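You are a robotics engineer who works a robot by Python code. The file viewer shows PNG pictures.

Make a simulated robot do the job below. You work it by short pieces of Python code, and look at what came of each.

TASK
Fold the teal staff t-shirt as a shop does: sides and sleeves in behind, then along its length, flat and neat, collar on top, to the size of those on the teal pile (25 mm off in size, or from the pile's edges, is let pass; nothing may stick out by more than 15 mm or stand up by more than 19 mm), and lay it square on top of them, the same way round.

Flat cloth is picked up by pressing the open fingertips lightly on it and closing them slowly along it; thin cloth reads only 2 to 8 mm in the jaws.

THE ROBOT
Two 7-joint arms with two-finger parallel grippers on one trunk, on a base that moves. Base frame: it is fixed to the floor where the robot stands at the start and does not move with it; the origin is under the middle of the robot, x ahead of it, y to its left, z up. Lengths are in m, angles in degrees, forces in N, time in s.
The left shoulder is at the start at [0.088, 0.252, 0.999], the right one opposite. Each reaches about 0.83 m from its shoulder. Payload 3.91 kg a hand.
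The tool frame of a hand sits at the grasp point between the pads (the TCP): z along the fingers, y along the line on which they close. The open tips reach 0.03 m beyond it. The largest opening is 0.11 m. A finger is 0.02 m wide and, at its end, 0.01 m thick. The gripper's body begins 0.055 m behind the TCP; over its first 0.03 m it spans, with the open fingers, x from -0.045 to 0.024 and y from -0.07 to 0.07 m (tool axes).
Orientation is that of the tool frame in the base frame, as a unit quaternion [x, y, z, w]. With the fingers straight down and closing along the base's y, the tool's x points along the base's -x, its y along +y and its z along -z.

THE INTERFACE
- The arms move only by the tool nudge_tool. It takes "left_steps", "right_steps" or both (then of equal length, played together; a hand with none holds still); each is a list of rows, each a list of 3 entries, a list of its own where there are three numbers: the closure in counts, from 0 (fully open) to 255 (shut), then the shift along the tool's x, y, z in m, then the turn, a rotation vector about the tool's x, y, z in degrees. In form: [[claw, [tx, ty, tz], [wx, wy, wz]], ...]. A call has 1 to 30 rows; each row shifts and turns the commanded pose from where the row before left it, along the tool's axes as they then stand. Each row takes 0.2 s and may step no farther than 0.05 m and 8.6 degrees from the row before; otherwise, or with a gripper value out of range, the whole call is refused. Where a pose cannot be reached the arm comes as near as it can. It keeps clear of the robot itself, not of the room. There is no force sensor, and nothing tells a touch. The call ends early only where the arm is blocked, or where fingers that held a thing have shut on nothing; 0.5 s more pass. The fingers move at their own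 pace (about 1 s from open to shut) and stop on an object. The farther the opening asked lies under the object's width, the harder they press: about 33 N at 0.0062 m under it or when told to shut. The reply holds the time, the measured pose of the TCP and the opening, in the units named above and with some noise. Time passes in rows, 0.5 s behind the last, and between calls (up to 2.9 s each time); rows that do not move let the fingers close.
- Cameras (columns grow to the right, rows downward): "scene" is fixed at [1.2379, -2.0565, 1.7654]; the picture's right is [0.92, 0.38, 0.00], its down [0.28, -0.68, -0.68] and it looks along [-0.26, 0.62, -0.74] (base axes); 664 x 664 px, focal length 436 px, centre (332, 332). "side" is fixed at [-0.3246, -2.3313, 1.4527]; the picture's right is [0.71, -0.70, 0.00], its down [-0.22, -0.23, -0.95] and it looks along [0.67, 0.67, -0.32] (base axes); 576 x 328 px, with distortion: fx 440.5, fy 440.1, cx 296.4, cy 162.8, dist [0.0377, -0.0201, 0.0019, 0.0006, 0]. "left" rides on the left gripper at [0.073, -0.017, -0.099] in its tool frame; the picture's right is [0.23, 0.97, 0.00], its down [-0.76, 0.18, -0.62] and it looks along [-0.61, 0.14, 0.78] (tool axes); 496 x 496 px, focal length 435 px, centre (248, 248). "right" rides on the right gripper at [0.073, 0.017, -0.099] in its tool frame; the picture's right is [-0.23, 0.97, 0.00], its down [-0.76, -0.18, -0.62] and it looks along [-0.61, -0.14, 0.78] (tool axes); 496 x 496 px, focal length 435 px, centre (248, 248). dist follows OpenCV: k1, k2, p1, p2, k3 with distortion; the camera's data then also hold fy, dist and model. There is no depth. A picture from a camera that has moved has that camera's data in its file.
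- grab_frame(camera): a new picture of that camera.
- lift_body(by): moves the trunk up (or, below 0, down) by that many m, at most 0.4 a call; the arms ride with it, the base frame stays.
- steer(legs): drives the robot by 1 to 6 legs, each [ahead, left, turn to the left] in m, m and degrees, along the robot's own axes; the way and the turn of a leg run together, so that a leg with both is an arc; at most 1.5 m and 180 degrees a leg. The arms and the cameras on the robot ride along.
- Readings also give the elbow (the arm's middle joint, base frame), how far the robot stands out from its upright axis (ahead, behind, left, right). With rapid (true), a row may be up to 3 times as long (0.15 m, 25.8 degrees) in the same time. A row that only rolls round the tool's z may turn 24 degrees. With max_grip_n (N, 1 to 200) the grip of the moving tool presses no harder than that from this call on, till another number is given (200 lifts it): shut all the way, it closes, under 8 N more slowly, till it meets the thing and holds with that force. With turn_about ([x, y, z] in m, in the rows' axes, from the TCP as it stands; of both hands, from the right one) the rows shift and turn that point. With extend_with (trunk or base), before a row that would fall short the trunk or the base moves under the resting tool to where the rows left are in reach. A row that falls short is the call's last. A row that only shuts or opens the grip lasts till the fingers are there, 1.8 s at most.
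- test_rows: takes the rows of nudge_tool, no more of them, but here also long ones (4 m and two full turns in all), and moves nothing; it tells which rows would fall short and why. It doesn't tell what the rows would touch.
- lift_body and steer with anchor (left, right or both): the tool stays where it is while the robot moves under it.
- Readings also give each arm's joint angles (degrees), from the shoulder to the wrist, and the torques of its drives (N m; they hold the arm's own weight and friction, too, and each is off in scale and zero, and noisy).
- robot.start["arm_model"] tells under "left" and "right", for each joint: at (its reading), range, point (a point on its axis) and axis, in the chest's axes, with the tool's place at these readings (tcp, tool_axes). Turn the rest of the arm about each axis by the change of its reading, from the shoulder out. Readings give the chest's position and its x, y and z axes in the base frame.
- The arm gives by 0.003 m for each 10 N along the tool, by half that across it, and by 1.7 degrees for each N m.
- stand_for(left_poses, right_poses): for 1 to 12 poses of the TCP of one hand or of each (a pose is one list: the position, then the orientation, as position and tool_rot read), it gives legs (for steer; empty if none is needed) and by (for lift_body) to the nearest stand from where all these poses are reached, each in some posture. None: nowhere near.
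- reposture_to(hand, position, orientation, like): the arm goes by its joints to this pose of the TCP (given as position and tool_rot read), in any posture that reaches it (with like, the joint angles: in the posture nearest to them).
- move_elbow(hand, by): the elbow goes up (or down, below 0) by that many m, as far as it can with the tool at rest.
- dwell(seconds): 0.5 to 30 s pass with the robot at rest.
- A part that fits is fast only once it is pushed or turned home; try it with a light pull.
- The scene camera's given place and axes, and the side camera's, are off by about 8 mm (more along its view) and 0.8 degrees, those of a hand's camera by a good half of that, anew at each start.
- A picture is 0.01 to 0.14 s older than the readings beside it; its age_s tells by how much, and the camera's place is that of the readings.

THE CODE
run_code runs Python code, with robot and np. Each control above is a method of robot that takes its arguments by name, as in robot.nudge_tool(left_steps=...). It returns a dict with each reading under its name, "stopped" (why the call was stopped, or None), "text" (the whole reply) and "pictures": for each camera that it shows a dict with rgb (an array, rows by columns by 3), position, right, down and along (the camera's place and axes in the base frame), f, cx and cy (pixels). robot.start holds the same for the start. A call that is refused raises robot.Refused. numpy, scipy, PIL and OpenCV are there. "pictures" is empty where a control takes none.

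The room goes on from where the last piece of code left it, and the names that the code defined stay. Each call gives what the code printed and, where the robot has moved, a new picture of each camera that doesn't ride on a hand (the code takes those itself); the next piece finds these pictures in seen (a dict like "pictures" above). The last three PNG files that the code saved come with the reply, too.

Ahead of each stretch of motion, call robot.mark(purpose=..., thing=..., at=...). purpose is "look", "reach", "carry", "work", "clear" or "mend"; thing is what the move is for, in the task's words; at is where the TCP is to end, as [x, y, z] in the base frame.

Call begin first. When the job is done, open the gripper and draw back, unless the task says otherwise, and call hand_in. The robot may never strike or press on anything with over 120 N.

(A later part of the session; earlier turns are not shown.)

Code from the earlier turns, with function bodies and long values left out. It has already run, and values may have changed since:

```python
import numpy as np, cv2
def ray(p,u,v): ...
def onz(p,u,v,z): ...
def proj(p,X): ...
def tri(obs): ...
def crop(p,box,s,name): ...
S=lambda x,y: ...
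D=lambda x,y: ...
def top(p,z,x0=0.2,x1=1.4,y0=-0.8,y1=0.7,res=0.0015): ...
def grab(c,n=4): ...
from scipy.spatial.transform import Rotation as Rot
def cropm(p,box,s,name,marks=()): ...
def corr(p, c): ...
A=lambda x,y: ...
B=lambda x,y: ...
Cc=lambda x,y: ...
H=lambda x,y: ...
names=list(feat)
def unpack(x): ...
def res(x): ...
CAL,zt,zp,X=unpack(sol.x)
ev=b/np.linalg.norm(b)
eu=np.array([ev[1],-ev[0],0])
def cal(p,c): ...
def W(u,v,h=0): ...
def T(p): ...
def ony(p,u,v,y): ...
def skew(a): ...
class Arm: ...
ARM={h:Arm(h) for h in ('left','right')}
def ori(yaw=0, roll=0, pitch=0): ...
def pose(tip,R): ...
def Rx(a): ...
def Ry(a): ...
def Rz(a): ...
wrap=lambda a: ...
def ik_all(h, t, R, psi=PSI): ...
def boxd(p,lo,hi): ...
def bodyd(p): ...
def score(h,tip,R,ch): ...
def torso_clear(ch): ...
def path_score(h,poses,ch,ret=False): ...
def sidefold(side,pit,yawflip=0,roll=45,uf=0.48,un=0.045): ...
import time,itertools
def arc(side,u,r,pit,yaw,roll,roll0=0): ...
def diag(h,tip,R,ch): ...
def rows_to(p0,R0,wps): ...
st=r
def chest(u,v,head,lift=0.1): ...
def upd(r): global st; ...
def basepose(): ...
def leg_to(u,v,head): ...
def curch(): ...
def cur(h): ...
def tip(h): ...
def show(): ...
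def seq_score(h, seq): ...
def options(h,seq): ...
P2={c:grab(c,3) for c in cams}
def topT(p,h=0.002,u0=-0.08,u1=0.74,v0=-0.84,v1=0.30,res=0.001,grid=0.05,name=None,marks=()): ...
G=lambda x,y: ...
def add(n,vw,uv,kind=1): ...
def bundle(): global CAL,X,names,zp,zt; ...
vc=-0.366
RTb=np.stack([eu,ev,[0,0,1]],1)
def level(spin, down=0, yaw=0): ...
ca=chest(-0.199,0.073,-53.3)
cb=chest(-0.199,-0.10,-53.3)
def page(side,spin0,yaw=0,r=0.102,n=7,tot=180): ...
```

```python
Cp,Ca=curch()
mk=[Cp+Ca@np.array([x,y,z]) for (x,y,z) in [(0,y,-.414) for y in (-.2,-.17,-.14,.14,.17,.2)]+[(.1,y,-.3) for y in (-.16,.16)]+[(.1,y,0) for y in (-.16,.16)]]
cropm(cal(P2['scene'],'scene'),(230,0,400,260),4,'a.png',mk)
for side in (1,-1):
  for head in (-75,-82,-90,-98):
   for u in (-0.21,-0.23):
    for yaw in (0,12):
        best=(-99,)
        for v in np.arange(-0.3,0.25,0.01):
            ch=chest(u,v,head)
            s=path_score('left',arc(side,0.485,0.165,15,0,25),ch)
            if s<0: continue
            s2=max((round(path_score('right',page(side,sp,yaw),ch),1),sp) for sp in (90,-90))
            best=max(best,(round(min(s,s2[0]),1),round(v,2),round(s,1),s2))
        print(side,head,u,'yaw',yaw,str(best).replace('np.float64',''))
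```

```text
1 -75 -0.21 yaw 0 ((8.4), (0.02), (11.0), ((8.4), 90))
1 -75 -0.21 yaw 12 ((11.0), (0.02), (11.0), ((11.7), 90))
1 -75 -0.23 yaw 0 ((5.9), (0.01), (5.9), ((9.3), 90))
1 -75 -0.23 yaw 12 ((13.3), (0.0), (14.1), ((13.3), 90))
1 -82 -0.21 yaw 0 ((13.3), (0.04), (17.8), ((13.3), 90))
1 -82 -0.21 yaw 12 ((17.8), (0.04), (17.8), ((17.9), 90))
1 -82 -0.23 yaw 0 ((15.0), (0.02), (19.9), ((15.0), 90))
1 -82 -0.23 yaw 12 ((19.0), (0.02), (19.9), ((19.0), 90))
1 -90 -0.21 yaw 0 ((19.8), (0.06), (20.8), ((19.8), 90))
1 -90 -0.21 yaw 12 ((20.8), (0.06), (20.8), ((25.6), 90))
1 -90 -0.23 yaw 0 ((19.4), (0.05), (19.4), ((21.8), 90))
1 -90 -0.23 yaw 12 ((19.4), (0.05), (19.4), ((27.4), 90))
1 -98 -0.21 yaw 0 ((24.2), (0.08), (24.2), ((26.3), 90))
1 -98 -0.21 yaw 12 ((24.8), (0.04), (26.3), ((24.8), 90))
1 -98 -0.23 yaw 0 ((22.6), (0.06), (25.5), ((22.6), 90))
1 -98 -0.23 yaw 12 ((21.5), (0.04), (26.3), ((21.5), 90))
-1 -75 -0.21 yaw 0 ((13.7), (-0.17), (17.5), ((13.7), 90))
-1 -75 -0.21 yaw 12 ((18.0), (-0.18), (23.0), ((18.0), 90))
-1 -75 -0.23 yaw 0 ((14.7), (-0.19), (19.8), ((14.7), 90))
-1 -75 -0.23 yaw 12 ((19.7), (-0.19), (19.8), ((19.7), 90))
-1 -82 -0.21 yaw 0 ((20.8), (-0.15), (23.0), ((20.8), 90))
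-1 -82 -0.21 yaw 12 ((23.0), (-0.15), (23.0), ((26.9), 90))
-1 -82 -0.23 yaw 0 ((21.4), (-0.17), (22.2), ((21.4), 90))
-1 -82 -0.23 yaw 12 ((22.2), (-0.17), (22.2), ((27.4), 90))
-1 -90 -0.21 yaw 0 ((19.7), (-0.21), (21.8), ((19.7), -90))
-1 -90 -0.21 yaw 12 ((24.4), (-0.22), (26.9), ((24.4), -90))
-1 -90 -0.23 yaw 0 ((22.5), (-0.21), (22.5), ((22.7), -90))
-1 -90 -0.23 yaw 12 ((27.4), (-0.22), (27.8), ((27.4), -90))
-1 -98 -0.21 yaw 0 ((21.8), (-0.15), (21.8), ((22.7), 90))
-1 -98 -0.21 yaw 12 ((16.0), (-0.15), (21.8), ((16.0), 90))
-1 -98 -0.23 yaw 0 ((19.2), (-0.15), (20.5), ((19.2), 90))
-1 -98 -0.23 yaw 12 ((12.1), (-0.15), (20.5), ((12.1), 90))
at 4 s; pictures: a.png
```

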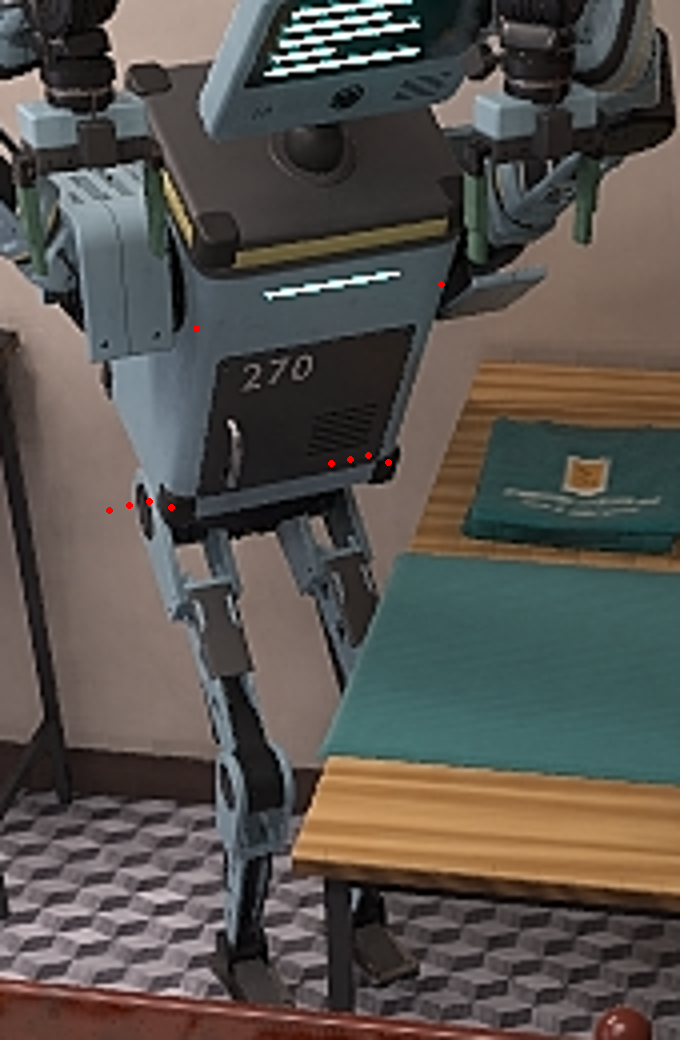

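```python
sc=cal(P2['scene'],'scene')
print('dark table feet',T(onz(sc,231,229,0)).round(2),T(onz(sc,134,219,0)).round(2),'top corner',T(onz(sc,212,112,0.76)).round(2))
print('stool',T(onz(sc,152,315,0)).round(2),T(onz(sc,110,352,0)).round(2))
print('chair post',tri([(sc,198,238),(cal(P2['side'],'side'),204,182)])[0].round(2),T(tri([(sc,198,238),(cal(P2['side'],'side'),204,182)])[0]).round(2))
upd(robot.steer(legs=[leg_to(-0.222,0.055,-90)]));show()
ch=curch()
for sp in (90,-90):
  for yaw in (0,8):
    print(sp,yaw);options('right',[(*x,ch) for x in page(1,sp,yaw)])
for pit in (5,15):
  print(pit);options('left',[(*x,ch) for x in arc(1,0.485,0.165,pit,0,25)])
```

```text
dark table feet [-0.76  0.15 -0.8 ] [-1.49  0.16 -0.8 ] top corner [-0.76  0.21 -0.04]
stool [-0.94 -0.73 -0.8 ] [-1.04 -1.03 -0.8 ]
chair post [ 0.4  -1.14  0.94] [-0.25 -1.2   0.14]
t 6.7 base [-2.2500e-01  5.4000e-02 -8.9952e+01] chest z 1.1038
left tip [-0.1662 -0.469   0.3995] w 0.11 q [153.1, 8.1, -83.5, 57.3, -66.3, 115.2, -123.3] tq [18.01, 1.52, 6.0, -3.1, 0.35, -0.02, 0.17]
right tip [-0.5679 -0.3319  0.4076] w 0.11 q [24.8, 134.8, 34.4, 97.2, 139.2, -102.7, 30.0] tq [8.05, 8.47, 6.27, -4.52, -0.05, -0.06, -0.01]
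90 0
   right br 0 path 21.1 start 30.3 [  38.   14.  -78.  114.   50.  -15. -128.] dq [ 14. 121. 112.  17.  89.  87. 158.]
   right br 1 path 17.4 start 17.4 [  91.    1. -128.  114.  117.   44. -155.] dq [ 66. 134. 162.  17.  23. 146. 185.]
90 8
   right br 0 path 24.6 start 32.7 [  56.   14.  -90.  111.   66.   -8. -130.] dq [ 31. 120. 124.  14.  73.  95. 160.]
   right br 1 path 24.6 start 32.7 [  38.   12.  -72.  111. -105.   26.   28.] dq [ 13. 123. 107.  14. 244. 129.   2.]
-90 0
   right br 0 path 11.7 start 24.1 [ 32.  12. -72. 114.  58. -21.  40.] dq [  8. 123. 107.  17.  81.  82.  10.]
   right br 1 path 11.7 start 24.1 [  32.   12.  -72.  114. -122.   21. -140.] dq [  8. 123. 107.  17. 261. 123. 170.]
-90 8
   right br 0 path 19.8 start 32.2 [ 38.  12. -72. 111.  75. -26.  28.] dq [ 13. 123. 107.  14.  64.  76.   2.]
   right br 1 path 19.8 start 32.2 [  56.   14.  -90.  111. -114.    8. -130.] dq [ 31. 120. 124.  14. 253. 111. 160.]
5
15
   left br 0 path 20.0 start 23.1 [ 93.  26.  99. 112. -58. -92. -47.] dq [ 60.  18. 182.  55.   9. 207.  77.]
   left br 1 path 6.1 start 28.6 [100.  27. 100. 112. 118.  86. 130.] dq [ 53.  19. 184.  55. 185.  29. 253.]
   left br 2 path 16.7 start 17.0 [ 60. 130. -90. 112.  91. -29.  80.] dq [ 93. 122.   6.  55. 158. 144. 203.]
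   left br 3 path 16.7 start 17.0 [  60.  130.  -90.  112.  -89.   29. -100.] dq [ 93. 122.   6.  55.  22.  86.  23.]
at 7 s; pictures: scene, side
```

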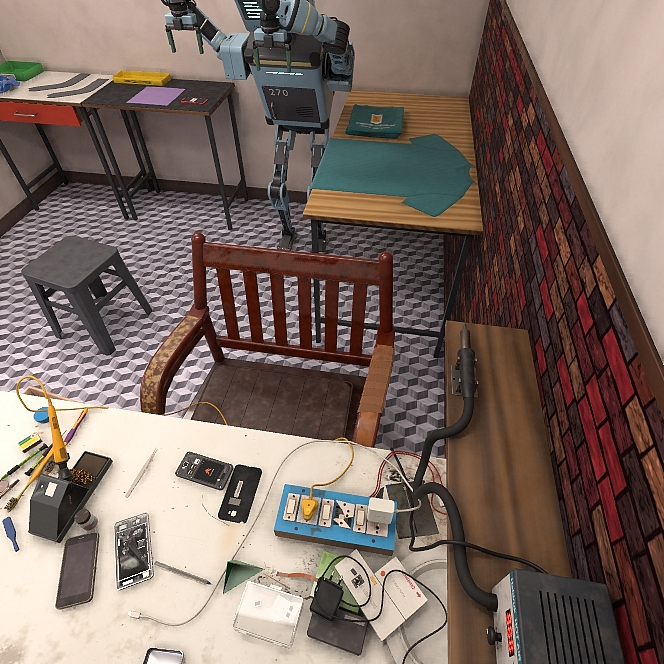

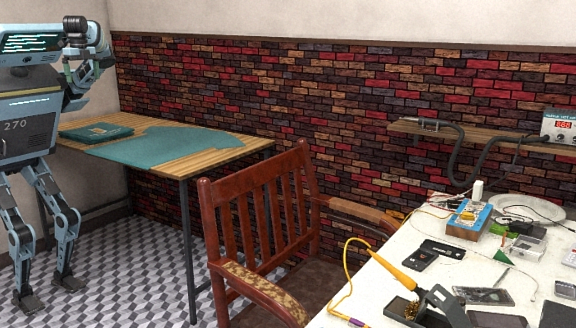

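```python
from scipy.spatial.transform import Slerp
def claw(w): return int(round(np.clip(255*(1-w/0.11),0,255)))
CMD={}   # commanded (tip, R, claw)
def sync(h,c=None):
    p,R=cur(h);CMD[h]=(p+0.03*R[:,2],R,CMD[h][2] if c is None else c)
sync('left',0);sync('right',0)
def seg(a,b,n=None,ds=0.04,da=7.5,ease=False):
    (p0,R0,c0),(p1,R1,c1)=a,b
    rv=Rot.from_matrix(R0.T@R1).as_rotvec()
    if n is None: n=max(1,int(np.ceil(max(np.linalg.norm((p1-0.03*R1[:,2])-(p0-0.03*R0[:,2]))/ds,np.degrees(np.linalg.norm(rv))/da))))
    s=np.arange(1,n+1)/n
    if ease: s=0.5*s+0.5*(1-np.cos(np.pi*s))/2
    return [(p0+(p1-p0)*k,R0@Rot.from_rotvec(rv*k).as_matrix(),c0+(c1-c0)*k) for k in s]
def torows(h,path,start=None):
    t,R,c=CMD[h] if start is None else start
    return rows_to(t-0.03*R[:,2],R,[(round(c),t-0.03*R[:,2],R) for t,R,c in path])
def test(**kw):
    print(robot.test_rows(**{h+'_steps':torows(h,p) for h,p in kw.items()})['text'])
def go(opts={},**kw):
    n=max(len(p) for p in kw.values())
    kw={h:p+[p[-1]]*(n-len(p)) for h,p in kw.items()}
    for i in range(0,n,30):
        r=upd(robot.nudge_tool(**{h+'_steps':torows(h,p[i:i+30]) for h,p in kw.items()},**opts))
        for h,p in kw.items(): CMD[h]=p[i:i+30][-1]
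        if r['stopped']: print(r['text']);break
    for h in kw:
        p,R=cur(h);print(h,'err mm',((T(p+0.03*R[:,2])-T(CMD[h][0]))*1000).round(1),'deg',np.degrees(Rot.from_matrix(CMD[h][1].T@R).as_rotvec()).round(1),'tip',tip(h).round(4),'w',st[h+'_grip_width'],'tq',st[h+'_joint torques'])
    return r
def mark(purpose,thing,t,R=None):
    if R is not None: t=t-0.03*R[:,2]
    robot.mark(purpose=purpose,thing=thing,at=[round(float(a),3) for a in t])
def fararc(side,u,r,pit,roll,n,c=255,h0=0.0,h1=0.012):
    out=[]
    for th in np.linspace(0,np.pi,n+1)[1:]:
        out.append((W(u,vc+side*(0.137+r*np.cos(th)),r*np.sin(th)+h0+(h1-h0)*th/np.pi),ori(0,-side*roll*th/np.pi,pit),c))
    return out
for pit in (15,22):
    Ra=ori(0,0,pit)
    mid=(W(0.25,-0.3,0.30),ori(-40,0,pit/2),0)
    p=seg(CMD['left'],mid,5)+seg(mid,(W(0.485,vc+0.327,0.06),Ra,0),5)+[(W(0.485,vc+0.305,0.0),Ra,0)]+fararc(1,0.485,0.167,pit,25,12)
    test(left=p)
ch=curch()
sq=arc(1,0.485,0.167,18,0,25)
for t,R in sq:
    s,q=score('left',t,R,ch);print('pose')
    for b in range(4):
        print('  ',b,''.join('.' if x<5 else ('o' if x<15 else ('O' if x<25 else '#')) for x in s[b]))
```

```text
left hand would fall short: row 5, 6, 7, 8, 9, 10, 11, 12, 13, 14, 15, 16, 17, 18, 19, 20 (row 5: joint 1, 6 at its end (1 is at the shoulder); short by 0.089 m and 10.0 degrees; another posture of the arm reaches the last pose; with extend_with the robot looks for a place from which the rows are in reach)
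left hand would fall short: row 5, 6, 7, 8, 9, 10, 11, 12, 13, 14, 15, 16, 17, 18, 19, 20 (row 5: joint 1, 6 at its end (1 is at the shoulder); short by 0.089 m and 10.0 degrees; another posture of the arm reaches the last pose; with extend_with the robot looks for a place from which the rows are in reach)
pose
   0 ............oO#Ooo...............oOO#######Oo...
   1 ............oO#Ooo...............oOO#######Oo...
   2 ..............oooooooOOOOOOOooooooo.............
   3 ..............oooooooOOOOOOOooooooo.............
pose
   0 #####OOo................oo..................ooO#
   1 #####OOo................oo..................ooO#
   2 ........................ooOOOOooooo.............
   3 ........................ooOOOOooooo.............
pose
   0 #####OOo...................................ooOO#
   1 oooooooo........................................
   2 ..........................oOO##OOooo............
   3 ..........................oOO##OOooo............
pose
   0 ####OOoo................ooo................oO###
   1 ........................ooo...........oooOOOooo.
   2 ........................ooOOO##OOooo............
   3 ........................ooOOO##OOooo............
pose
   0 OOOOOOOOooooo.....oooooOOOOOo.............oOOOOO
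   1 OOOOOOOOooooo.....oooooOOOOOo...........ooOOOOOO
   2 ...........................ooOOOoooo............
   3 ...........................ooOOOoooo............
at 7 s; pictures: scene, side
```

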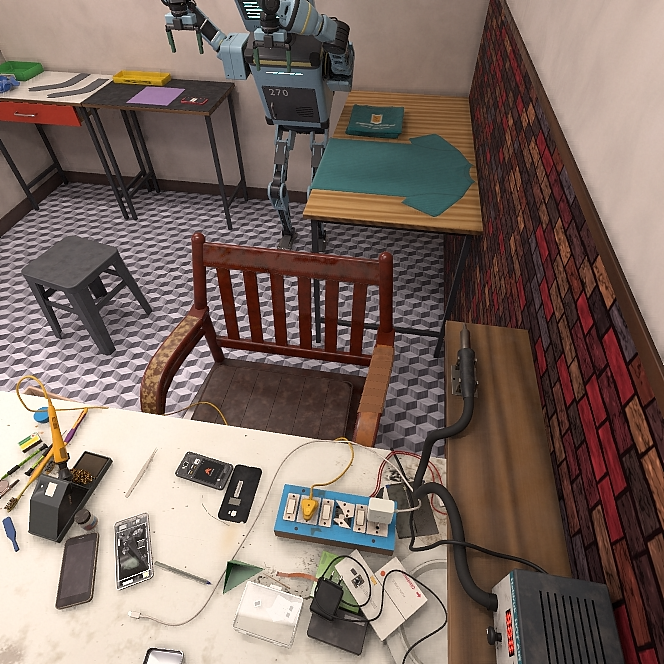

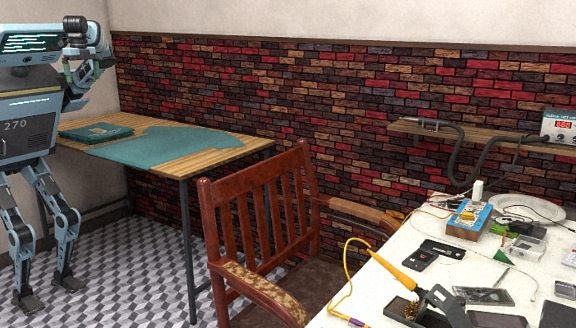

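```python
def jplan(h,path,ch,qnear=None,top=4,maxstep=22,verbose=True):
    Ss=[];Qs=[]
    for x in path:
        s,q=score(h,x[0],x[1],ch if len(x)<4 else x[3])
        if q is None: print('unreachable',T(x[0]).round(3));return
        Ss.append(s.ravel());Qs.append(q.reshape(-1,7))
    cost=lambda s:np.exp(-np.minimum(s,40)/7)*20+np.where(s<0,1e4,0)
    V=cost(Ss[-1]);nx=[]
    for k in range(len(path)-2,-1,-1):
        d=np.abs(Qs[k][:,None]-Qs[k+1][None]);C=(d**2).sum(2)/150+np.where(d.max(2)>maxstep,1e3,0)+V[None]
        nx.append(C.argmin(1));V=C.min(1)+cost(Ss[k])
    nx=nx[::-1];outs=[]
    for i in np.argsort(V):
        if V[i]>1e3+V.min() or len(outs)>=top: break
        if any(np.abs(Qs[0][i]-o[0]).max()<50 for o in outs): continue
        idx=[i]
        for n_ in nx: idx.append(n_[idx[-1]])
        qs=np.array([Qs[k][j] for k,j in enumerate(idx)]);m=min(Ss[k][j] for k,j in enumerate(idx));outs.append(qs)
        if verbose: print(h,'cost %.0f margin %.1f'%(V[i],m),qs[0].round(0),qs[len(qs)//2].round(0),qs[-1].round(0),'dq',np.abs(qs[0]-st[h+'_joint angles']).max().round())
    return outs
ch=curch()
for y in (0,180):
  for pit in (15,22):
    F=Rz(np.radians(y))[0]
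    p=[(W(0.485,vc+0.327,0.07),ori(0,0,pit)@F,0),(W(0.485,vc+0.32,0.035),ori(0,0,pit)@F,0),(W(0.485,vc+0.305,0.0),ori(0,0,pit)@F,0)]+[(t,R@F,c) for t,R,c in fararc(1,0.485,0.167,pit,25,16)]
    print(y,pit);jplan('left',p,ch)
for sp in (90,-90):
  for yaw in (0,8):
    p=[(W(-0.05,-0.127,0),level(sp,0,yaw))]+page(1,sp,yaw,n=19)
    print(sp,yaw);jplan('right',p,ch)
```

```text
0 15
left cost 16 margin 21.0 [118.  33.  92. 114. -76. -82. -58.] [ 130.   13.   82.   99. -105.  -76.  -24.] [ 107.   20.   84.   41. -103.  -86.   27.] dq 197.0
left cost 41 margin 0.7 [ 169.   35.   94.  114. -103.  -37.  -59.] [ 130.   13.   82.   99. -105.  -76.  -24.] [ 107.   20.   84.   41. -103.  -86.   27.] dq 177.0
left cost 58 margin 6.3 [  89.  141.  -89.  114.  -90.   56. -112.] [  62.  122.  -47.   99.  -82.   84. -103.] [ -48.  128.   29.   41.  -67.   82. -112.] dq 133.0
left cost 58 margin 6.3 [ 89. 141. -89. 114.  90. -56.  68.] [ 62. 122. -47.  99.  98. -84.  77.] [-48. 128.  29.  41. 113. -82.  68.] dq 191.0
0 22
left cost 17 margin 24.2 [123.  31.  93. 120. -70. -74. -64.] [123.  10.  78. 105. -95. -76. -28.] [102.  14.  78.  51. -98. -82.  23.] dq 189.0
left cost 64 margin 4.8 [ 80. 142. -90. 120.  80. -46.  80.] [ 62. 124. -48. 105.  91. -81.  82.] [-42. 127.  24.  51. 106. -78.  76.] dq 203.0
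left cost 64 margin 4.8 [  80.  142.  -90.  120. -100.   46. -100.] [ 62. 124. -48. 105. -89.  81. -98.] [ -42.  127.   24.   51.  -74.   78. -104.] dq 134.0
left cost 77 margin 3.1 [135. 144. -94. 120.  62. -90.  64.] [ 70. 120. -50. 105.  87. -87.  82.] [-45. 125.  33.  51.  99. -81.  76.] dq 206.0
180 15
left cost 16 margin 21.0 [118.  33.  92. 114. 104.  82. -58.] [130.  13.  82.  99.  75.  76. -24.] [107.  20.  84.  41.  77.  86.  27.] dq 175.0
left cost 41 margin 0.7 [169.  35.  94. 114.  77.  37. -59.] [130.  13.  82.  99.  75.  76. -24.] [107.  20.  84.  41.  77.  86.  27.] dq 177.0
left cost 58 margin 6.3 [ 89. 141. -89. 114. -90.  56.  68.] [ 62. 122. -47.  99. -82.  84.  77.] [-48. 128.  29.  41. -67.  82.  68.] dq 191.0
left cost 58 margin 6.3 [  89.  141.  -89.  114.   90.  -56. -112.] [  62.  122.  -47.   99.   98.  -84. -103.] [ -48.  128.   29.   41.  113.  -82. -112.] dq 171.0
180 22
left cost 17 margin 24.2 [123.  31.  93. 120. 110.  74. -64.] [123.  10.  78. 105.  85.  76. -28.] [102.  14.  78.  51.  82.  82.  23.] dq 177.0
left cost 64 margin 4.8 [  80.  142.  -90.  120.   80.  -46. -100.] [ 62. 124. -48. 105.  91. -81. -98.] [ -42.  127.   24.   51.  106.  -78. -104.] dq 161.0
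left cost 64 margin 4.8 [  80.  142.  -90.  120. -100.   46.   80.] [ 62. 124. -48. 105. -89.  81.  82.] [-42. 127.  24.  51. -74.  78.  76.] dq 203.0
left cost 77 margin 3.1 [ 135.  144.  -94.  120.   62.  -90. -116.] [ 70. 120. -50. 105.  87. -87. -98.] [ -45.  125.   33.   51.   99.  -81. -104.] dq 206.0
90 0
right cost 25 margin 21.1 [ 51.  23. -90. 120.   0.  -7. -70.] [ 54.   9. -68. 119.  51. -29. -19.] [ 58.   8. -64.  92. 105. -26.  15.] dq 139.0
right cost 27 margin 21.1 [  82.   15. -122.  120.  -69.  -33.   19.] [ 79.  14. -90. 119.   0. -15.  49.] [ 78.  13. -90.  92.  -0.  11. 138.] dq 208.0
right cost 27 margin 21.1 [  37.   22.  -77.  120.   59.  -15. -136.] [ 49.   7. -63. 119.  54. -34. -27.] [ 54.   6. -58.  92.  98. -32.  17.] dq 166.0
right cost 42 margin 15.0 [  93.    7. -132.  120.  112.   46. -153.] [ 115.    4. -122.  119.  124.   39.  -48.] [  99.    8. -116.   92.   75.   26.   82.] dq 183.0
90 8
right cost 24 margin 24.3 [  56.   23.  -90.  118.   81.   -7. -145.] [ 59.   9. -67. 115.  73. -31. -36.] [ 62.   7. -64.  85. 115. -36.   7.] dq 175.0
right cost 31 margin 10.0 [ 101.    2. -137.  118.  104.   45. -138.] [  95.   13. -102.  115.  119.    9.  -58.] [ 71.  10. -77.  85. 136. -27.  -4.] dq 171.0
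right cost 34 margin 17.4 [  87.   14. -122.  118.  -81.  -26.   35.] [  95.   13. -102.  115.  -61.   -9.  122.] [ 81.  11. -90.  85. -13.  22. 154.] dq 220.0
right cost 43 margin 16.3 [ 36.  20. -70. 118. -99.  27.  24.] [  65.   12.  -73.  115. -107.   24.  148.] [ 81.  11. -90.  85. -13.  22. 154.] dq 238.0
-90 0
right cost 37 margin 11.7 [  37.   22.  -77.  120. -121.   15. -136.] [  49.    7.  -63.  119. -126.   34.  -27.] [ 54.   6. -58.  92. -82.  32.  17.] dq 260.0
right cost 40 margin 11.7 [  93.    7. -132.  120.  -68.  -46. -153.] [  79.   14.  -90.  119.    0.  -15. -131.] [ 78.  13. -90.  92.  -0.  11. -42.] dq 208.0
-90 8
right cost 26 margin 19.8 [  56.   23.  -90.  118.  -99.    7. -145.] [  59.    9.  -67.  115. -107.   31.  -36.] [ 62.   7. -64.  85. -65.  36.   7.] dq 238.0
right cost 32 margin 10.0 [ 101.    2. -137.  118.  -76.  -45. -138.] [  95.   13. -102.  115.  -61.   -9.  -58.] [ 76.  11. -83.  85. -30.  24. -14.] dq 215.0
right cost 42 margin 5.9 [  87.   14. -122.  118.   99.   26.   35.] [  95.   13. -102.  115.  119.    9.  122.] [ 76.  11. -83.  85. 150. -24. 166.] dq 156.0
right cost 51 margin 5.9 [ 36.  20. -70. 118.  81. -27.  24.] [ 65.  12. -73. 115.  73. -24. 148.] [ 76.  11. -83.  85. 150. -24. 166.] dq 115.0
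at 7 s; pictures: none, as the robot has not moved
```

```python
def sweep(h,q1,ch=None,n=11):
    c,A_=ch or curch();q0=np.array(st[h+'_joint angles'])
    for s in np.linspace(0,1,n):
        t,R,ps,ax=ARM[h].fk(np.radians(q0+(np.array(q1)-q0)*s))
        print('  %.1f tip'%s,T(c+A_@(t+0.03*R[:,2])).round(2),'wrist',T(c+A_@ps[5]).round(2),'elb',T(c+A_@ps[3]).round(2),'body %.2f %.2f'%(bodyd(t),bodyd(ps[5])))
def qnear(h,t,R,like,ch=None):
    s,q=score(h,t,R,ch or curch());q=q.reshape(-1,7);d=np.abs(q-like).sum(1)+np.where(s.ravel()<5,1e3,0);return q[d.argmin()]
RL=ori(0,0,18);F=Rz(np.pi)[0]
aL=W(0.46,vc+0.325,0.12)
for R_,like in ((RL,[120,32,92,116,-74,-79,-60]),(RL@F,[120,32,92,116,106,79,-60])):
    q=qnear('left',aL,R_,like);print(q.round());sweep('left',q)
aR=W(-0.08,-0.135,0.01)
qR=qnear('right',aR,level(90),[42,22,-80,122,30,-14,-105]);print(qR.round());sweep('right',qR)
c2=chest(-0.225,-0.19,-90)
for y in (0,180):
    Fy=Rz(np.radians(y))[0]
    p=[(W(0.485,vc-0.327,0.05),RL@Fy,0),(W(0.485,vc-0.305,0.0),RL@Fy,0)]+[(t,R@Fy,c) for t,R,c in fararc(-1,0.485,0.167,18,30,16)]
    jplan('left',p,c2,top=2)
jplan('right',page(-1,-90,0,n=19),c2)
```

```text
[122.  29.  83. 122. -79. -85. -61.]
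  0.0 tip [-0.17 -0.47  0.4 ] wrist [-0.16 -0.47  0.62] elb [ 0.05 -0.3   0.48] body 0.23 0.15
  0.1 tip [-0.26 -0.46  0.47] wrist [-0.15 -0.43  0.66] elb [ 0.06 -0.3   0.47] body 0.18 0.11
  0.2 tip [-0.3  -0.41  0.6 ] wrist [-0.1  -0.38  0.7 ] elb [ 0.08 -0.3   0.46] body 0.09 0.08
  0.3 tip [-0.25 -0.35  0.75] wrist [-0.03 -0.34  0.72] elb [ 0.1  -0.31  0.45] body 0.11 0.11
  0.4 tip [-0.11 -0.27  0.88] wrist [ 0.05 -0.29  0.73] elb [ 0.12 -0.31  0.43] body 0.17 0.17
  0.5 tip [ 0.09 -0.19  0.92] wrist [ 0.15 -0.25  0.72] elb [ 0.14 -0.31  0.41] body 0.26 0.25
  0.6 tip [ 0.31 -0.11  0.86] wrist [ 0.24 -0.2   0.67] elb [ 0.16 -0.31  0.4 ] body 0.41 0.34
  0.7 tip [ 0.48 -0.05  0.71] wrist [ 0.31 -0.16  0.61] elb [ 0.17 -0.31  0.37] body 0.56 0.42
  0.8 tip [ 0.56 -0.02  0.49] wrist [ 0.37 -0.12  0.52] elb [ 0.19 -0.3   0.35] body 0.60 0.46
  0.9 tip [ 0.55 -0.01  0.28] wrist [ 0.4  -0.08  0.43] elb [ 0.21 -0.3   0.33] body 0.59 0.46
  1.0 tip [ 0.46 -0.04  0.12] wrist [ 0.39 -0.04  0.33] elb [ 0.22 -0.29  0.3 ] body 0.51 0.45
[122.  29.  83. 122. 101.  85. -61.]
  0.0 tip [-0.17 -0.47  0.4 ] wrist [-0.16 -0.47  0.62] elb [ 0.05 -0.3   0.48] body 0.23 0.15
  0.1 tip [-0.22 -0.37  0.46] wrist [-0.15 -0.43  0.66] elb [ 0.06 -0.3   0.47] body 0.13 0.11
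  0.2 tip [-0.21 -0.27  0.54] wrist [-0.1  -0.38  0.7 ] elb [ 0.08 -0.3   0.46] body 0.01 0.08
  0.3 tip [-0.13 -0.17  0.61] wrist [-0.03 -0.34  0.72] elb [ 0.1  -0.31  0.45] body -0.01 0.11
  0.4 tip [-0.   -0.1   0.64] wrist [ 0.05 -0.29  0.73] elb [ 0.12 -0.31  0.43] body 0.11 0.17
  0.5 tip [ 0.14 -0.05  0.62] wrist [ 0.15 -0.25  0.72] elb [ 0.14 -0.31  0.41] body 0.24 0.25
  0.6 tip [ 0.27 -0.03  0.55] wrist [ 0.24 -0.2   0.67] elb [ 0.16 -0.31  0.4 ] body 0.36 0.34
  0.7 tip [ 0.37 -0.02  0.45] wrist [ 0.31 -0.16  0.61] elb [ 0.17 -0.31  0.37] body 0.43 0.42
  0.8 tip [ 0.43 -0.03  0.33] wrist [ 0.37 -0.12  0.52] elb [ 0.19 -0.3   0.35] body 0.49 0.46
  0.9 tip [ 0.46 -0.04  0.22] wrist [ 0.4  -0.08  0.43] elb [ 0.21 -0.3   0.33] body 0.51 0.46
  1.0 tip [ 0.46 -0.04  0.12] wrist [ 0.39 -0.04  0.33] elb [ 0.22 -0.29  0.3 ] body 0.51 0.45
[  46.   28.  -83.  125.   48.   -9. -119.]
  0.0 tip [-0.57 -0.33  0.41] wrist [-0.57 -0.33  0.63] elb [-0.7  -0.07  0.53] body 0.25 0.23
  0.1 tip [-0.64 -0.36  0.34] wrist [-0.66 -0.34  0.55] elb [-0.74 -0.06  0.49] body 0.33 0.32
  0.2 tip [-0.69 -0.38  0.24] wrist [-0.72 -0.35  0.46] elb [-0.78 -0.05  0.43] body 0.38 0.39
  0.3 tip [-0.7  -0.39  0.14] wrist [-0.75 -0.35  0.35] elb [-0.8  -0.05  0.37] body 0.43 0.42
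  0.4 tip [-0.68 -0.38  0.04] wrist [-0.74 -0.34  0.25] elb [-0.81 -0.05  0.3 ] body 0.45 0.41
  0.5 tip [-0.62 -0.38 -0.05] wrist [-0.7  -0.33  0.15] elb [-0.8  -0.05  0.23] body 0.44 0.40
  0.6 tip [-0.52 -0.36 -0.11] wrist [-0.64 -0.31  0.07] elb [-0.78 -0.06  0.17] body 0.41 0.37
  0.7 tip [-0.4  -0.33 -0.14] wrist [-0.55 -0.28  0.02] elb [-0.75 -0.07  0.11] body 0.37 0.32
  0.8 tip [-0.28 -0.28 -0.13] wrist [-0.46 -0.24 -0.01] elb [-0.71 -0.08  0.06] body 0.33 0.26
  0.9 tip [-0.16 -0.22 -0.08] wrist [-0.37 -0.19 -0.01] elb [-0.66 -0.09  0.03] body 0.25 0.20
  1.0 tip [-0.08 -0.13  0.01] wrist [-0.3  -0.14  0.01] elb [-0.61 -0.1  -0.  ] body 0.14 0.14
left cost 13 margin 26.5 [105.  14.  73.  61. -72. -83.  19.] [133.  14.  83. 104. -81. -82. -28.] [138.  46. 105. 113. -63. -82. -72.] dq 198.0
left cost 17 margin 26.5 [ 134.   17.  118.   61. -127.  -53.   24.] [133.  14.  83. 104. -81. -82. -28.] [138.  46. 105. 113. -63. -82. -72.] dq 202.0
left cost 13 margin 26.5 [105.  14.  73.  61. 108.  83.  19.] [133.  14.  83. 104.  99.  82. -28.] [138.  46. 105. 113. 117.  82. -72.] dq 174.0
left cost 17 margin 26.5 [134.  17. 118.  61.  53.  53.  24.] [133.  14.  83. 104.  99.  82. -28.] [138.  46. 105. 113. 117.  82. -72.] dq 202.0
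right cost 20 margin 23.7 [ 57.   4. -58.  84. 107. -34.   9.] [ 53.   7. -62. 115.  61. -32. -30.] [  50.   14.  -84.  113.   33.  -11. -100.] dq 131.0
right cost 24 margin 23.7 [ 80.  10. -90.  84.   0.  17. 140.] [ 83.  14. -90. 115.   0. -11.  53.] [  81.    9. -113.  113.  -62.  -26.   16.] dq 139.0
right cost 37 margin 23.7 [  99.    6. -116.   84.   65.   29.   94.] [ 64.  11. -73. 115.  54. -21. -14.] [  50.   14.  -84.  113.   33.  -11. -100.] dq 150.0
at 7 s; pictures: none, as the robot has not moved
```

```python
def repost(h,t,R,like):
    r=upd(robot.reposture_to(hand=h,position=[float(a) for a in t-0.03*R[:,2]],orientation=[float(a) for a in Rot.from_matrix(R).as_quat()],like=[float(a) for a in like]))
    CMD[h]=(t,R,CMD[h][2]);return r
RL=ori(0,0,18)@F
mark('reach','teal staff t-shirt, left sleeve',aL,RL)
try:
    repost('left',aL,RL,[122,29,88,122,101,82,-61])
except robot.Refused as e: print(e)
show()
```

```text
t 13.4 base [-2.2500e-01  5.4000e-02 -8.9952e+01] chest z 1.1035
left tip [ 0.4599 -0.0411  0.12  ] w 0.11 q [123.6, 28.9, 83.1, 121.7, 100.3, 84.3, -61.2] tq [7.77, -1.84, -7.8, -1.5, 0.63, -0.29, 0.13]
right tip [-0.5678 -0.3316  0.4079] w 0.11 q [24.8, 134.8, 34.4, 97.1, 139.2, -102.7, 30.0] tq [8.49, 8.56, 6.15, -4.11, -0.09, 0.04, 0.03]
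at 13 s; pictures: scene, side
```

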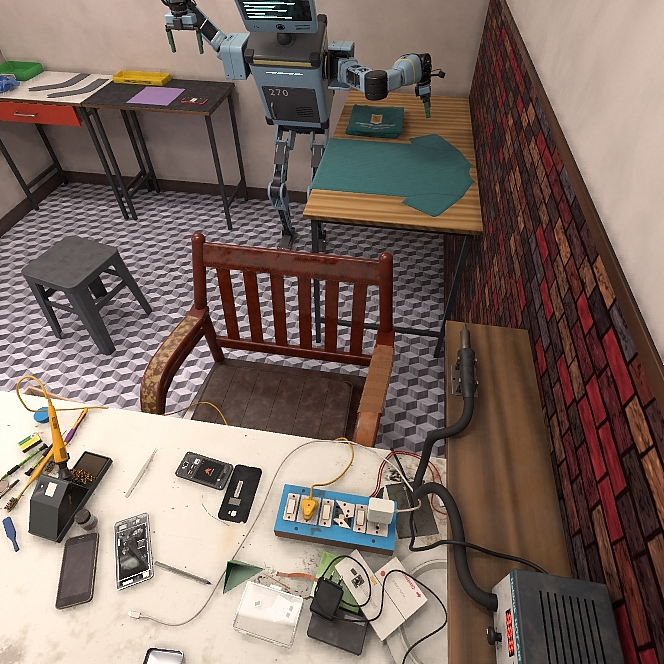

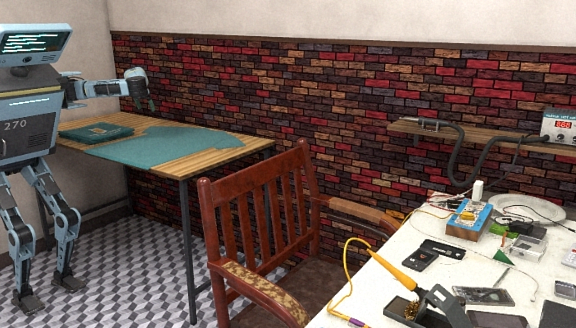

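```python
aR=W(-0.08,-0.135,0.005)
mark('reach','teal staff t-shirt, left hem corner',aR,level(90))
try:
    repost('right',aR,level(90),[42,24,-80,124,45,-12,-115])
except robot.Refused as e: print(e)
show()
P3={c:grab(c,2) for c in ('left','right')}
cropm(cal(P3['left'],'left'),(0,0,496,496),2,'a.png',[X[n] for n in names if n in('slvL','slvL2','pitL','pile3','pile4','hemL','pile1','pile2')])
cropm(cal(P3['right'],'right'),(0,0,496,496),2,'b.png',[X['hemL'],W(0,-0.12,0),W(0,-0.08,0),W(0,-0.16,0)])
def pagep(side,spin0,r,n,u=-0.002,c=255,h0=0.001,h1=0.014,yaw=0):
    return [(W(u,vc+side*(0.137+r*np.cos(th)),r*np.sin(th)+h0+(h1-h0)*th/np.pi),level(spin0+side*np.degrees(th),0,yaw),c) for th in np.linspace(0,np.pi,n+1)[1:]]
test(right=[(W(-0.002,-0.127,0.001),level(90),0)]+pagep(1,90,0.102,24),
     left=[(W(0.485,vc+0.305,0.0),RL,0)]+[(t,R@F,c) for t,R,c in fararc(1,0.485,0.167,18,25,24)])
```

```text
it found no way there; nothing moved
t 13.4 base [-2.2500e-01  5.4000e-02 -8.9952e+01] chest z 1.1035
left tip [ 0.4599 -0.0411  0.12  ] w 0.11 q [123.6, 28.9, 83.1, 121.7, 100.3, 84.3, -61.2] tq [7.77, -1.84, -7.8, -1.5, 0.63, -0.29, 0.13]
right tip [-0.5678 -0.3316  0.4079] w 0.11 q [24.8, 134.8, 34.4, 97.1, 139.2, -102.7, 30.0] tq [8.49, 8.56, 6.15, -4.11, -0.09, 0.04, 0.03]
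right hand would fall short: row 1, 2, 3, 4, 5, 6, 7, 8, 9, 10, 11, 12, 13, 14, 15, 16, 17, 18, 19, 20, 21, 22, 23, 24, 25 (row 1: joint 4 at its end (1 is at the shoulder); short by 0.538 m and 134.0 degrees; another posture of the arm reaches the last pose; with extend_with the robot looks for a place from which the rows are in reach)
at 13 s; pictures: scene, side, a.png, b.png
```

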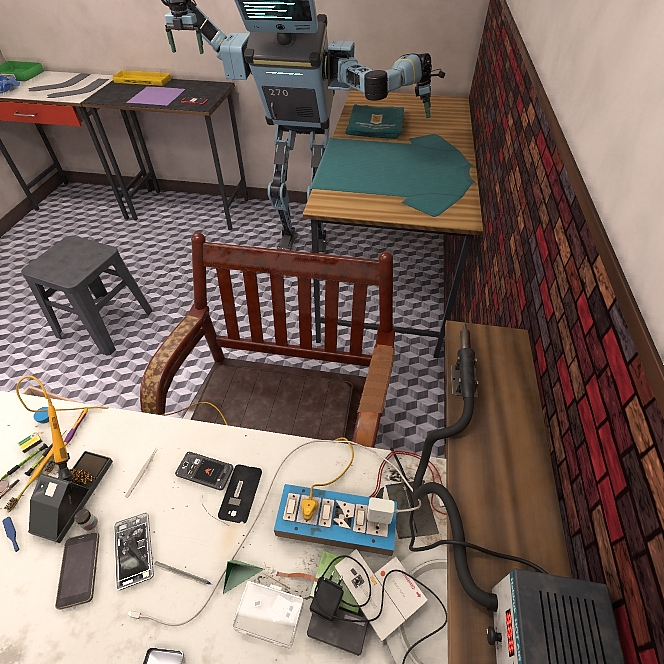

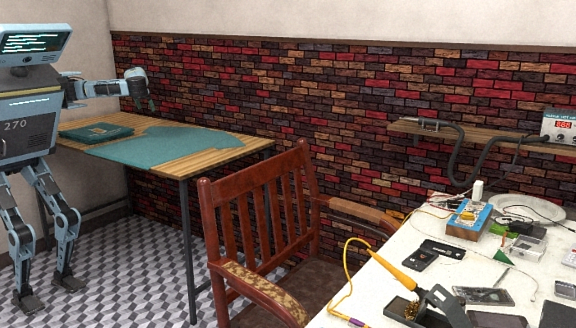

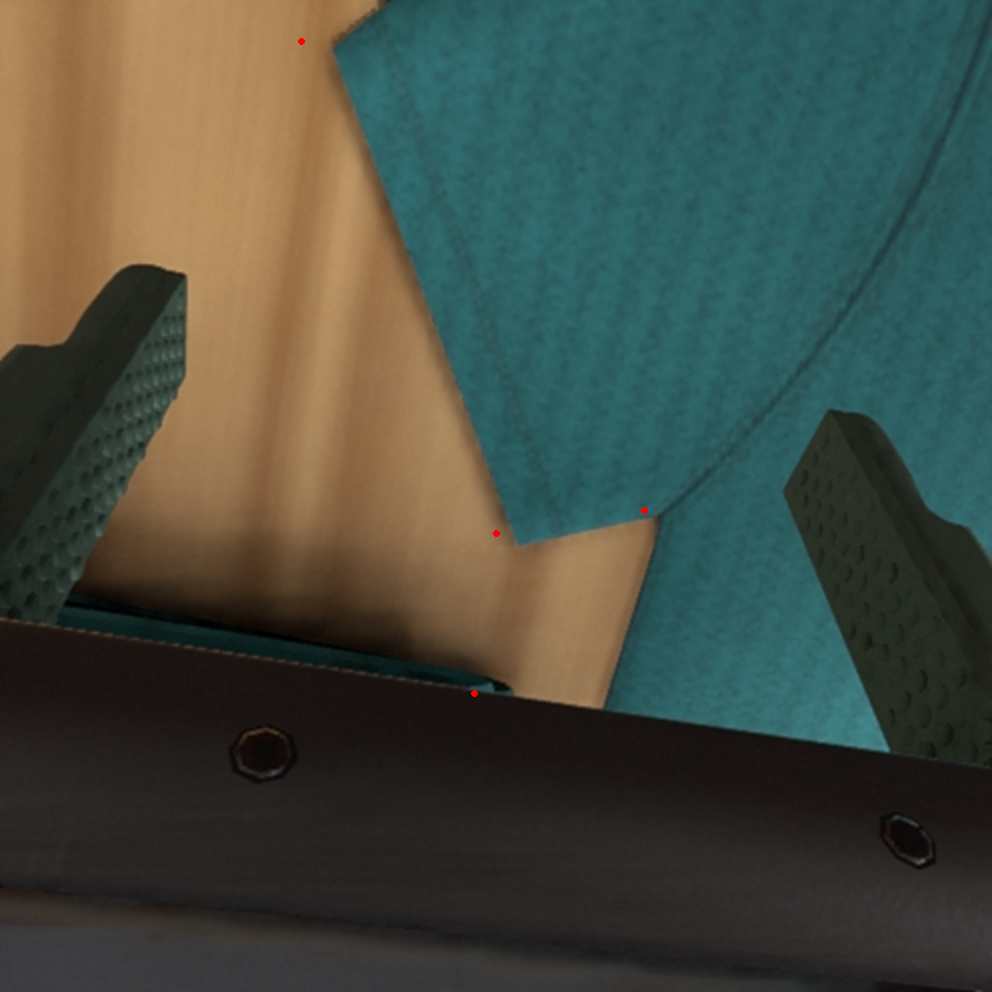

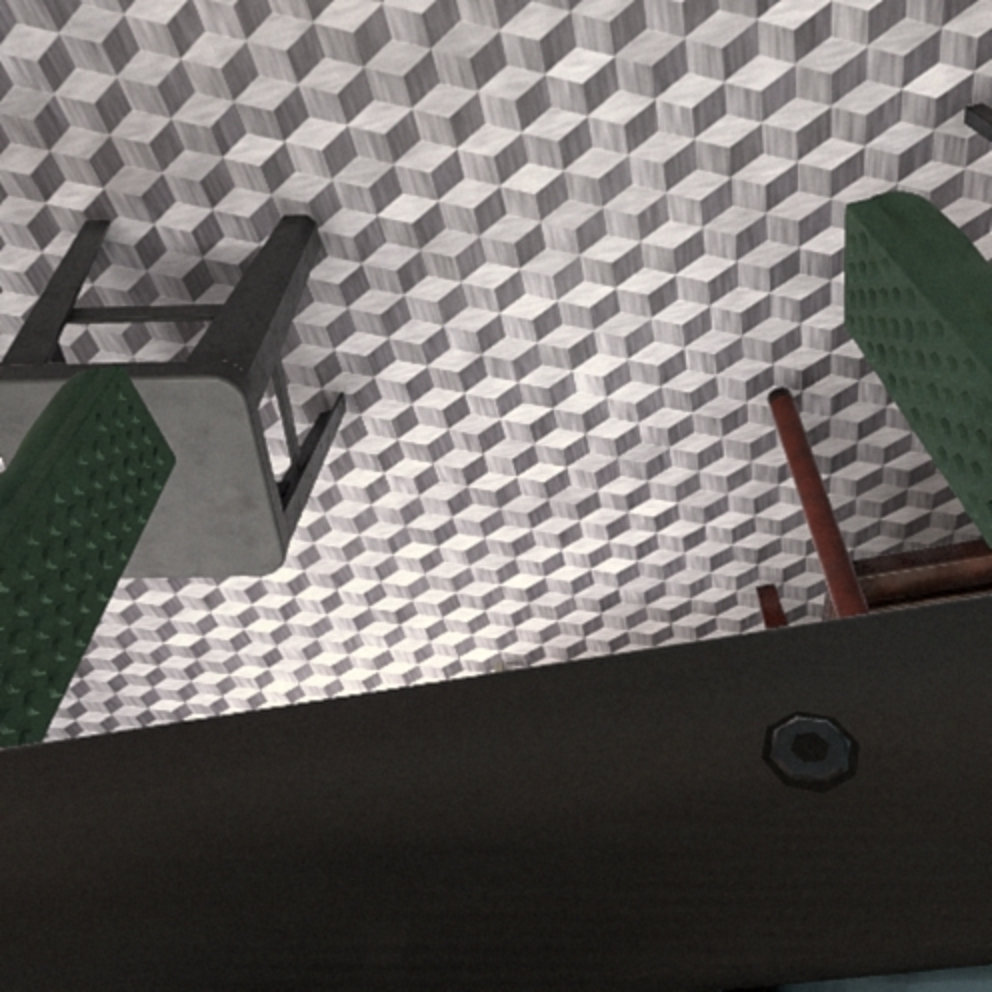

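```python
c,A_=curch();q0=np.array(st['right_joint angles'])
def fkW(h,q):
    c,A_=curch();t,R,ps,ax=ARM[h].fk(np.radians(q));return c+A_@(t+0.03*R[:,2]),A_@R
def dev(h,q1):
    q0=np.array(st[h+'_joint angles']);Pp=[]
    for s in np.linspace(0,1,21):
        t,R=fkW(h,q0+(q1-q0)*s);Pp.append(t-0.03*R[:,2])
    Pp=np.array(Pp);a,b=Pp[0],Pp[-1];k=np.clip((Pp-a)@(b-a)/((b-a)@(b-a)),0,1)
    return np.linalg.norm(Pp-a-k[:,None]*(b-a),axis=1).max(),min(a[2],b[2])-Pp[:,2].min()
rng=np.random.default_rng(0);cand=[]
qg=np.array([42,24,-80,124,45,-12,-115.])
for i in range(1500):
    q=np.array([rng.uniform(30,90),rng.uniform(20,65),rng.uniform(-95,-40),rng.uniform(95,125),rng.uniform(45,110),rng.uniform(-70,-12),rng.uniform(-120,-50)])
    t,R=fkW('right',q);Tt=T(t)
    if Tt[0]>-0.1 or Tt[2]<-0.02: continue
    d,sk=dev('right',q)
    if d<0.17 and sk<0.035: cand.append((np.linalg.norm(t-aR)+0.004*np.degrees(Rot.from_matrix(R.T@level(90)).magnitude())+0.001*np.abs(q-qg).sum(),q,Tt,d,sk))
cand.sort(key=lambda x:x[0])
for x in cand[:6]:
    t,R=fkW('right',x[1]);print(round(x[0],2),x[1].round(),x[2].round(2),round(x[3],2),round(x[4],3),(RTb.T@R[:,2]).round(2),np.degrees(Rot.from_matrix(R.T@level(90)).magnitude()).round())
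```

```text
0.9 [ 73.  64. -42. 119. 103. -50. -92.] [-0.4  -0.44  0.13] 0.17 0.0 [ 0.79 -0.29 -0.53] 52.0
at 13 s; pictures: none, as the robot has not moved
```

```python
qm=cand[0][1];tm,Rm=fkW('right',qm)
try: repost('right',tm,Rm,qm)
except robot.Refused as e: print(e)
show()
ap=seg(CMD['right'],(W(-0.06,-0.135,0.003),level(90),claw(0.05)),10)
test(right=ap+[(W(-0.002,-0.127,0.001),level(90),0)]+pagep(1,90,0.102,18))
test(left=[(W(0.485,vc+0.305,0.0),RL,0)]+[(t,R@F,c) for t,R,c in fararc(1,0.485,0.167,18,25,24)])
```

```text
t 16.9 base [-2.2500e-01  5.4000e-02 -8.9952e+01] chest z 1.1029
left tip [ 0.4601 -0.0411  0.1201] w 0.11 q [123.6, 28.9, 83.0, 121.6, 100.3, 84.3, -61.2] tq [8.57, -0.63, -7.72, -1.86, 0.62, -0.22, 0.15]
right tip [-0.3973 -0.4423  0.1288] w 0.11 q [71.5, 63.4, -39.5, 119.4, 101.6, -51.5, -91.2] tq [11.2, 6.5, 8.72, 2.87, 0.18, 0.77, 0.04]
every row is in reach
every row is in reach
at 17 s; pictures: scene, side
```

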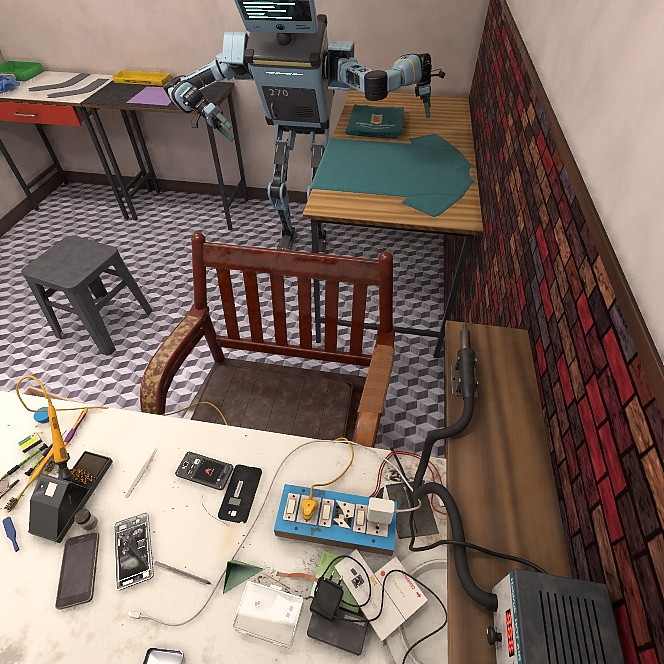

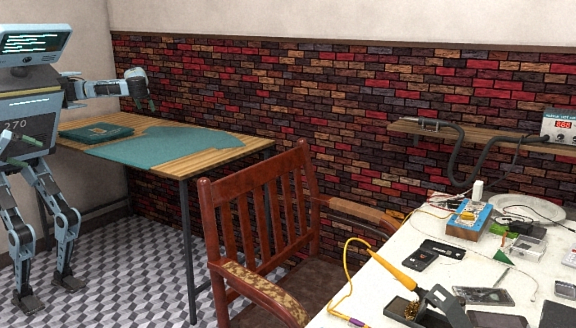

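```python
pr=seg(CMD['right'],(W(-0.04,-0.133,0.003),level(90),claw(0.04)),14,ease=True)
pl=seg(CMD['left'],(W(0.485,-0.059,0.022),RL,claw(0.056)),14,ease=True)
go(left=pl,right=pr);show()
P4={c:grab(c,2) for c in ('left','right')}
def tipmarks(h):
    p,R=cur(h);w=st[h+'_grip_width']/2
    return [p+R@np.array([x,s*w,0.03]) for s in(1,-1) for x in(-.01,.01)]
cropm(cal(P4['left'],'left'),(0,0,496,400),2,'a.png',[X[n] for n in ('slvL','slvL2','pitL')]+tipmarks('left'))
cropm(cal(P4['right'],'right'),(0,0,496,400),2,'b.png',[X['hemL'],W(0,-0.12,0),W(0,-0.08,0),W(0,-0.16,0),W(0,-0.08,-0.025)]+tipmarks('right'))
```

```text
left err mm [-0.4 -0.5 -0.3] deg [-0.  -0.1  0.1] tip [ 0.4846 -0.0595  0.0217] w 0.0552 tq [9.18, 0.54, -8.28, -0.46, 0.52, -0.15, 0.16]
right err mm [0.1 0.5 0.1] deg [ 0.1  0.  -0. ] tip [-0.0399 -0.1325  0.0031] w 0.04 tq [5.29, -3.09, 3.75, 8.63, 0.03, 0.86, 0.03]
t 20.3 base [-2.2500e-01  5.4000e-02 -8.9952e+01] chest z 1.1029
left tip [ 0.4846 -0.0595  0.0217] w 0.0552 q [117.0, 29.2, 100.3, 115.4, 111.7, 73.5, -58.4] tq [9.18, 0.54, -8.28, -0.46, 0.52, -0.15, 0.16]
right tip [-0.0399 -0.1325  0.0031] w 0.04 q [44.8, 21.2, -82.9, 119.1, 41.3, -10.1, -113.8] tq [5.29, -3.09, 3.75, 8.63, 0.03, 0.86, 0.03]
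at 20 s; pictures: scene, side, a.png, b.png
```

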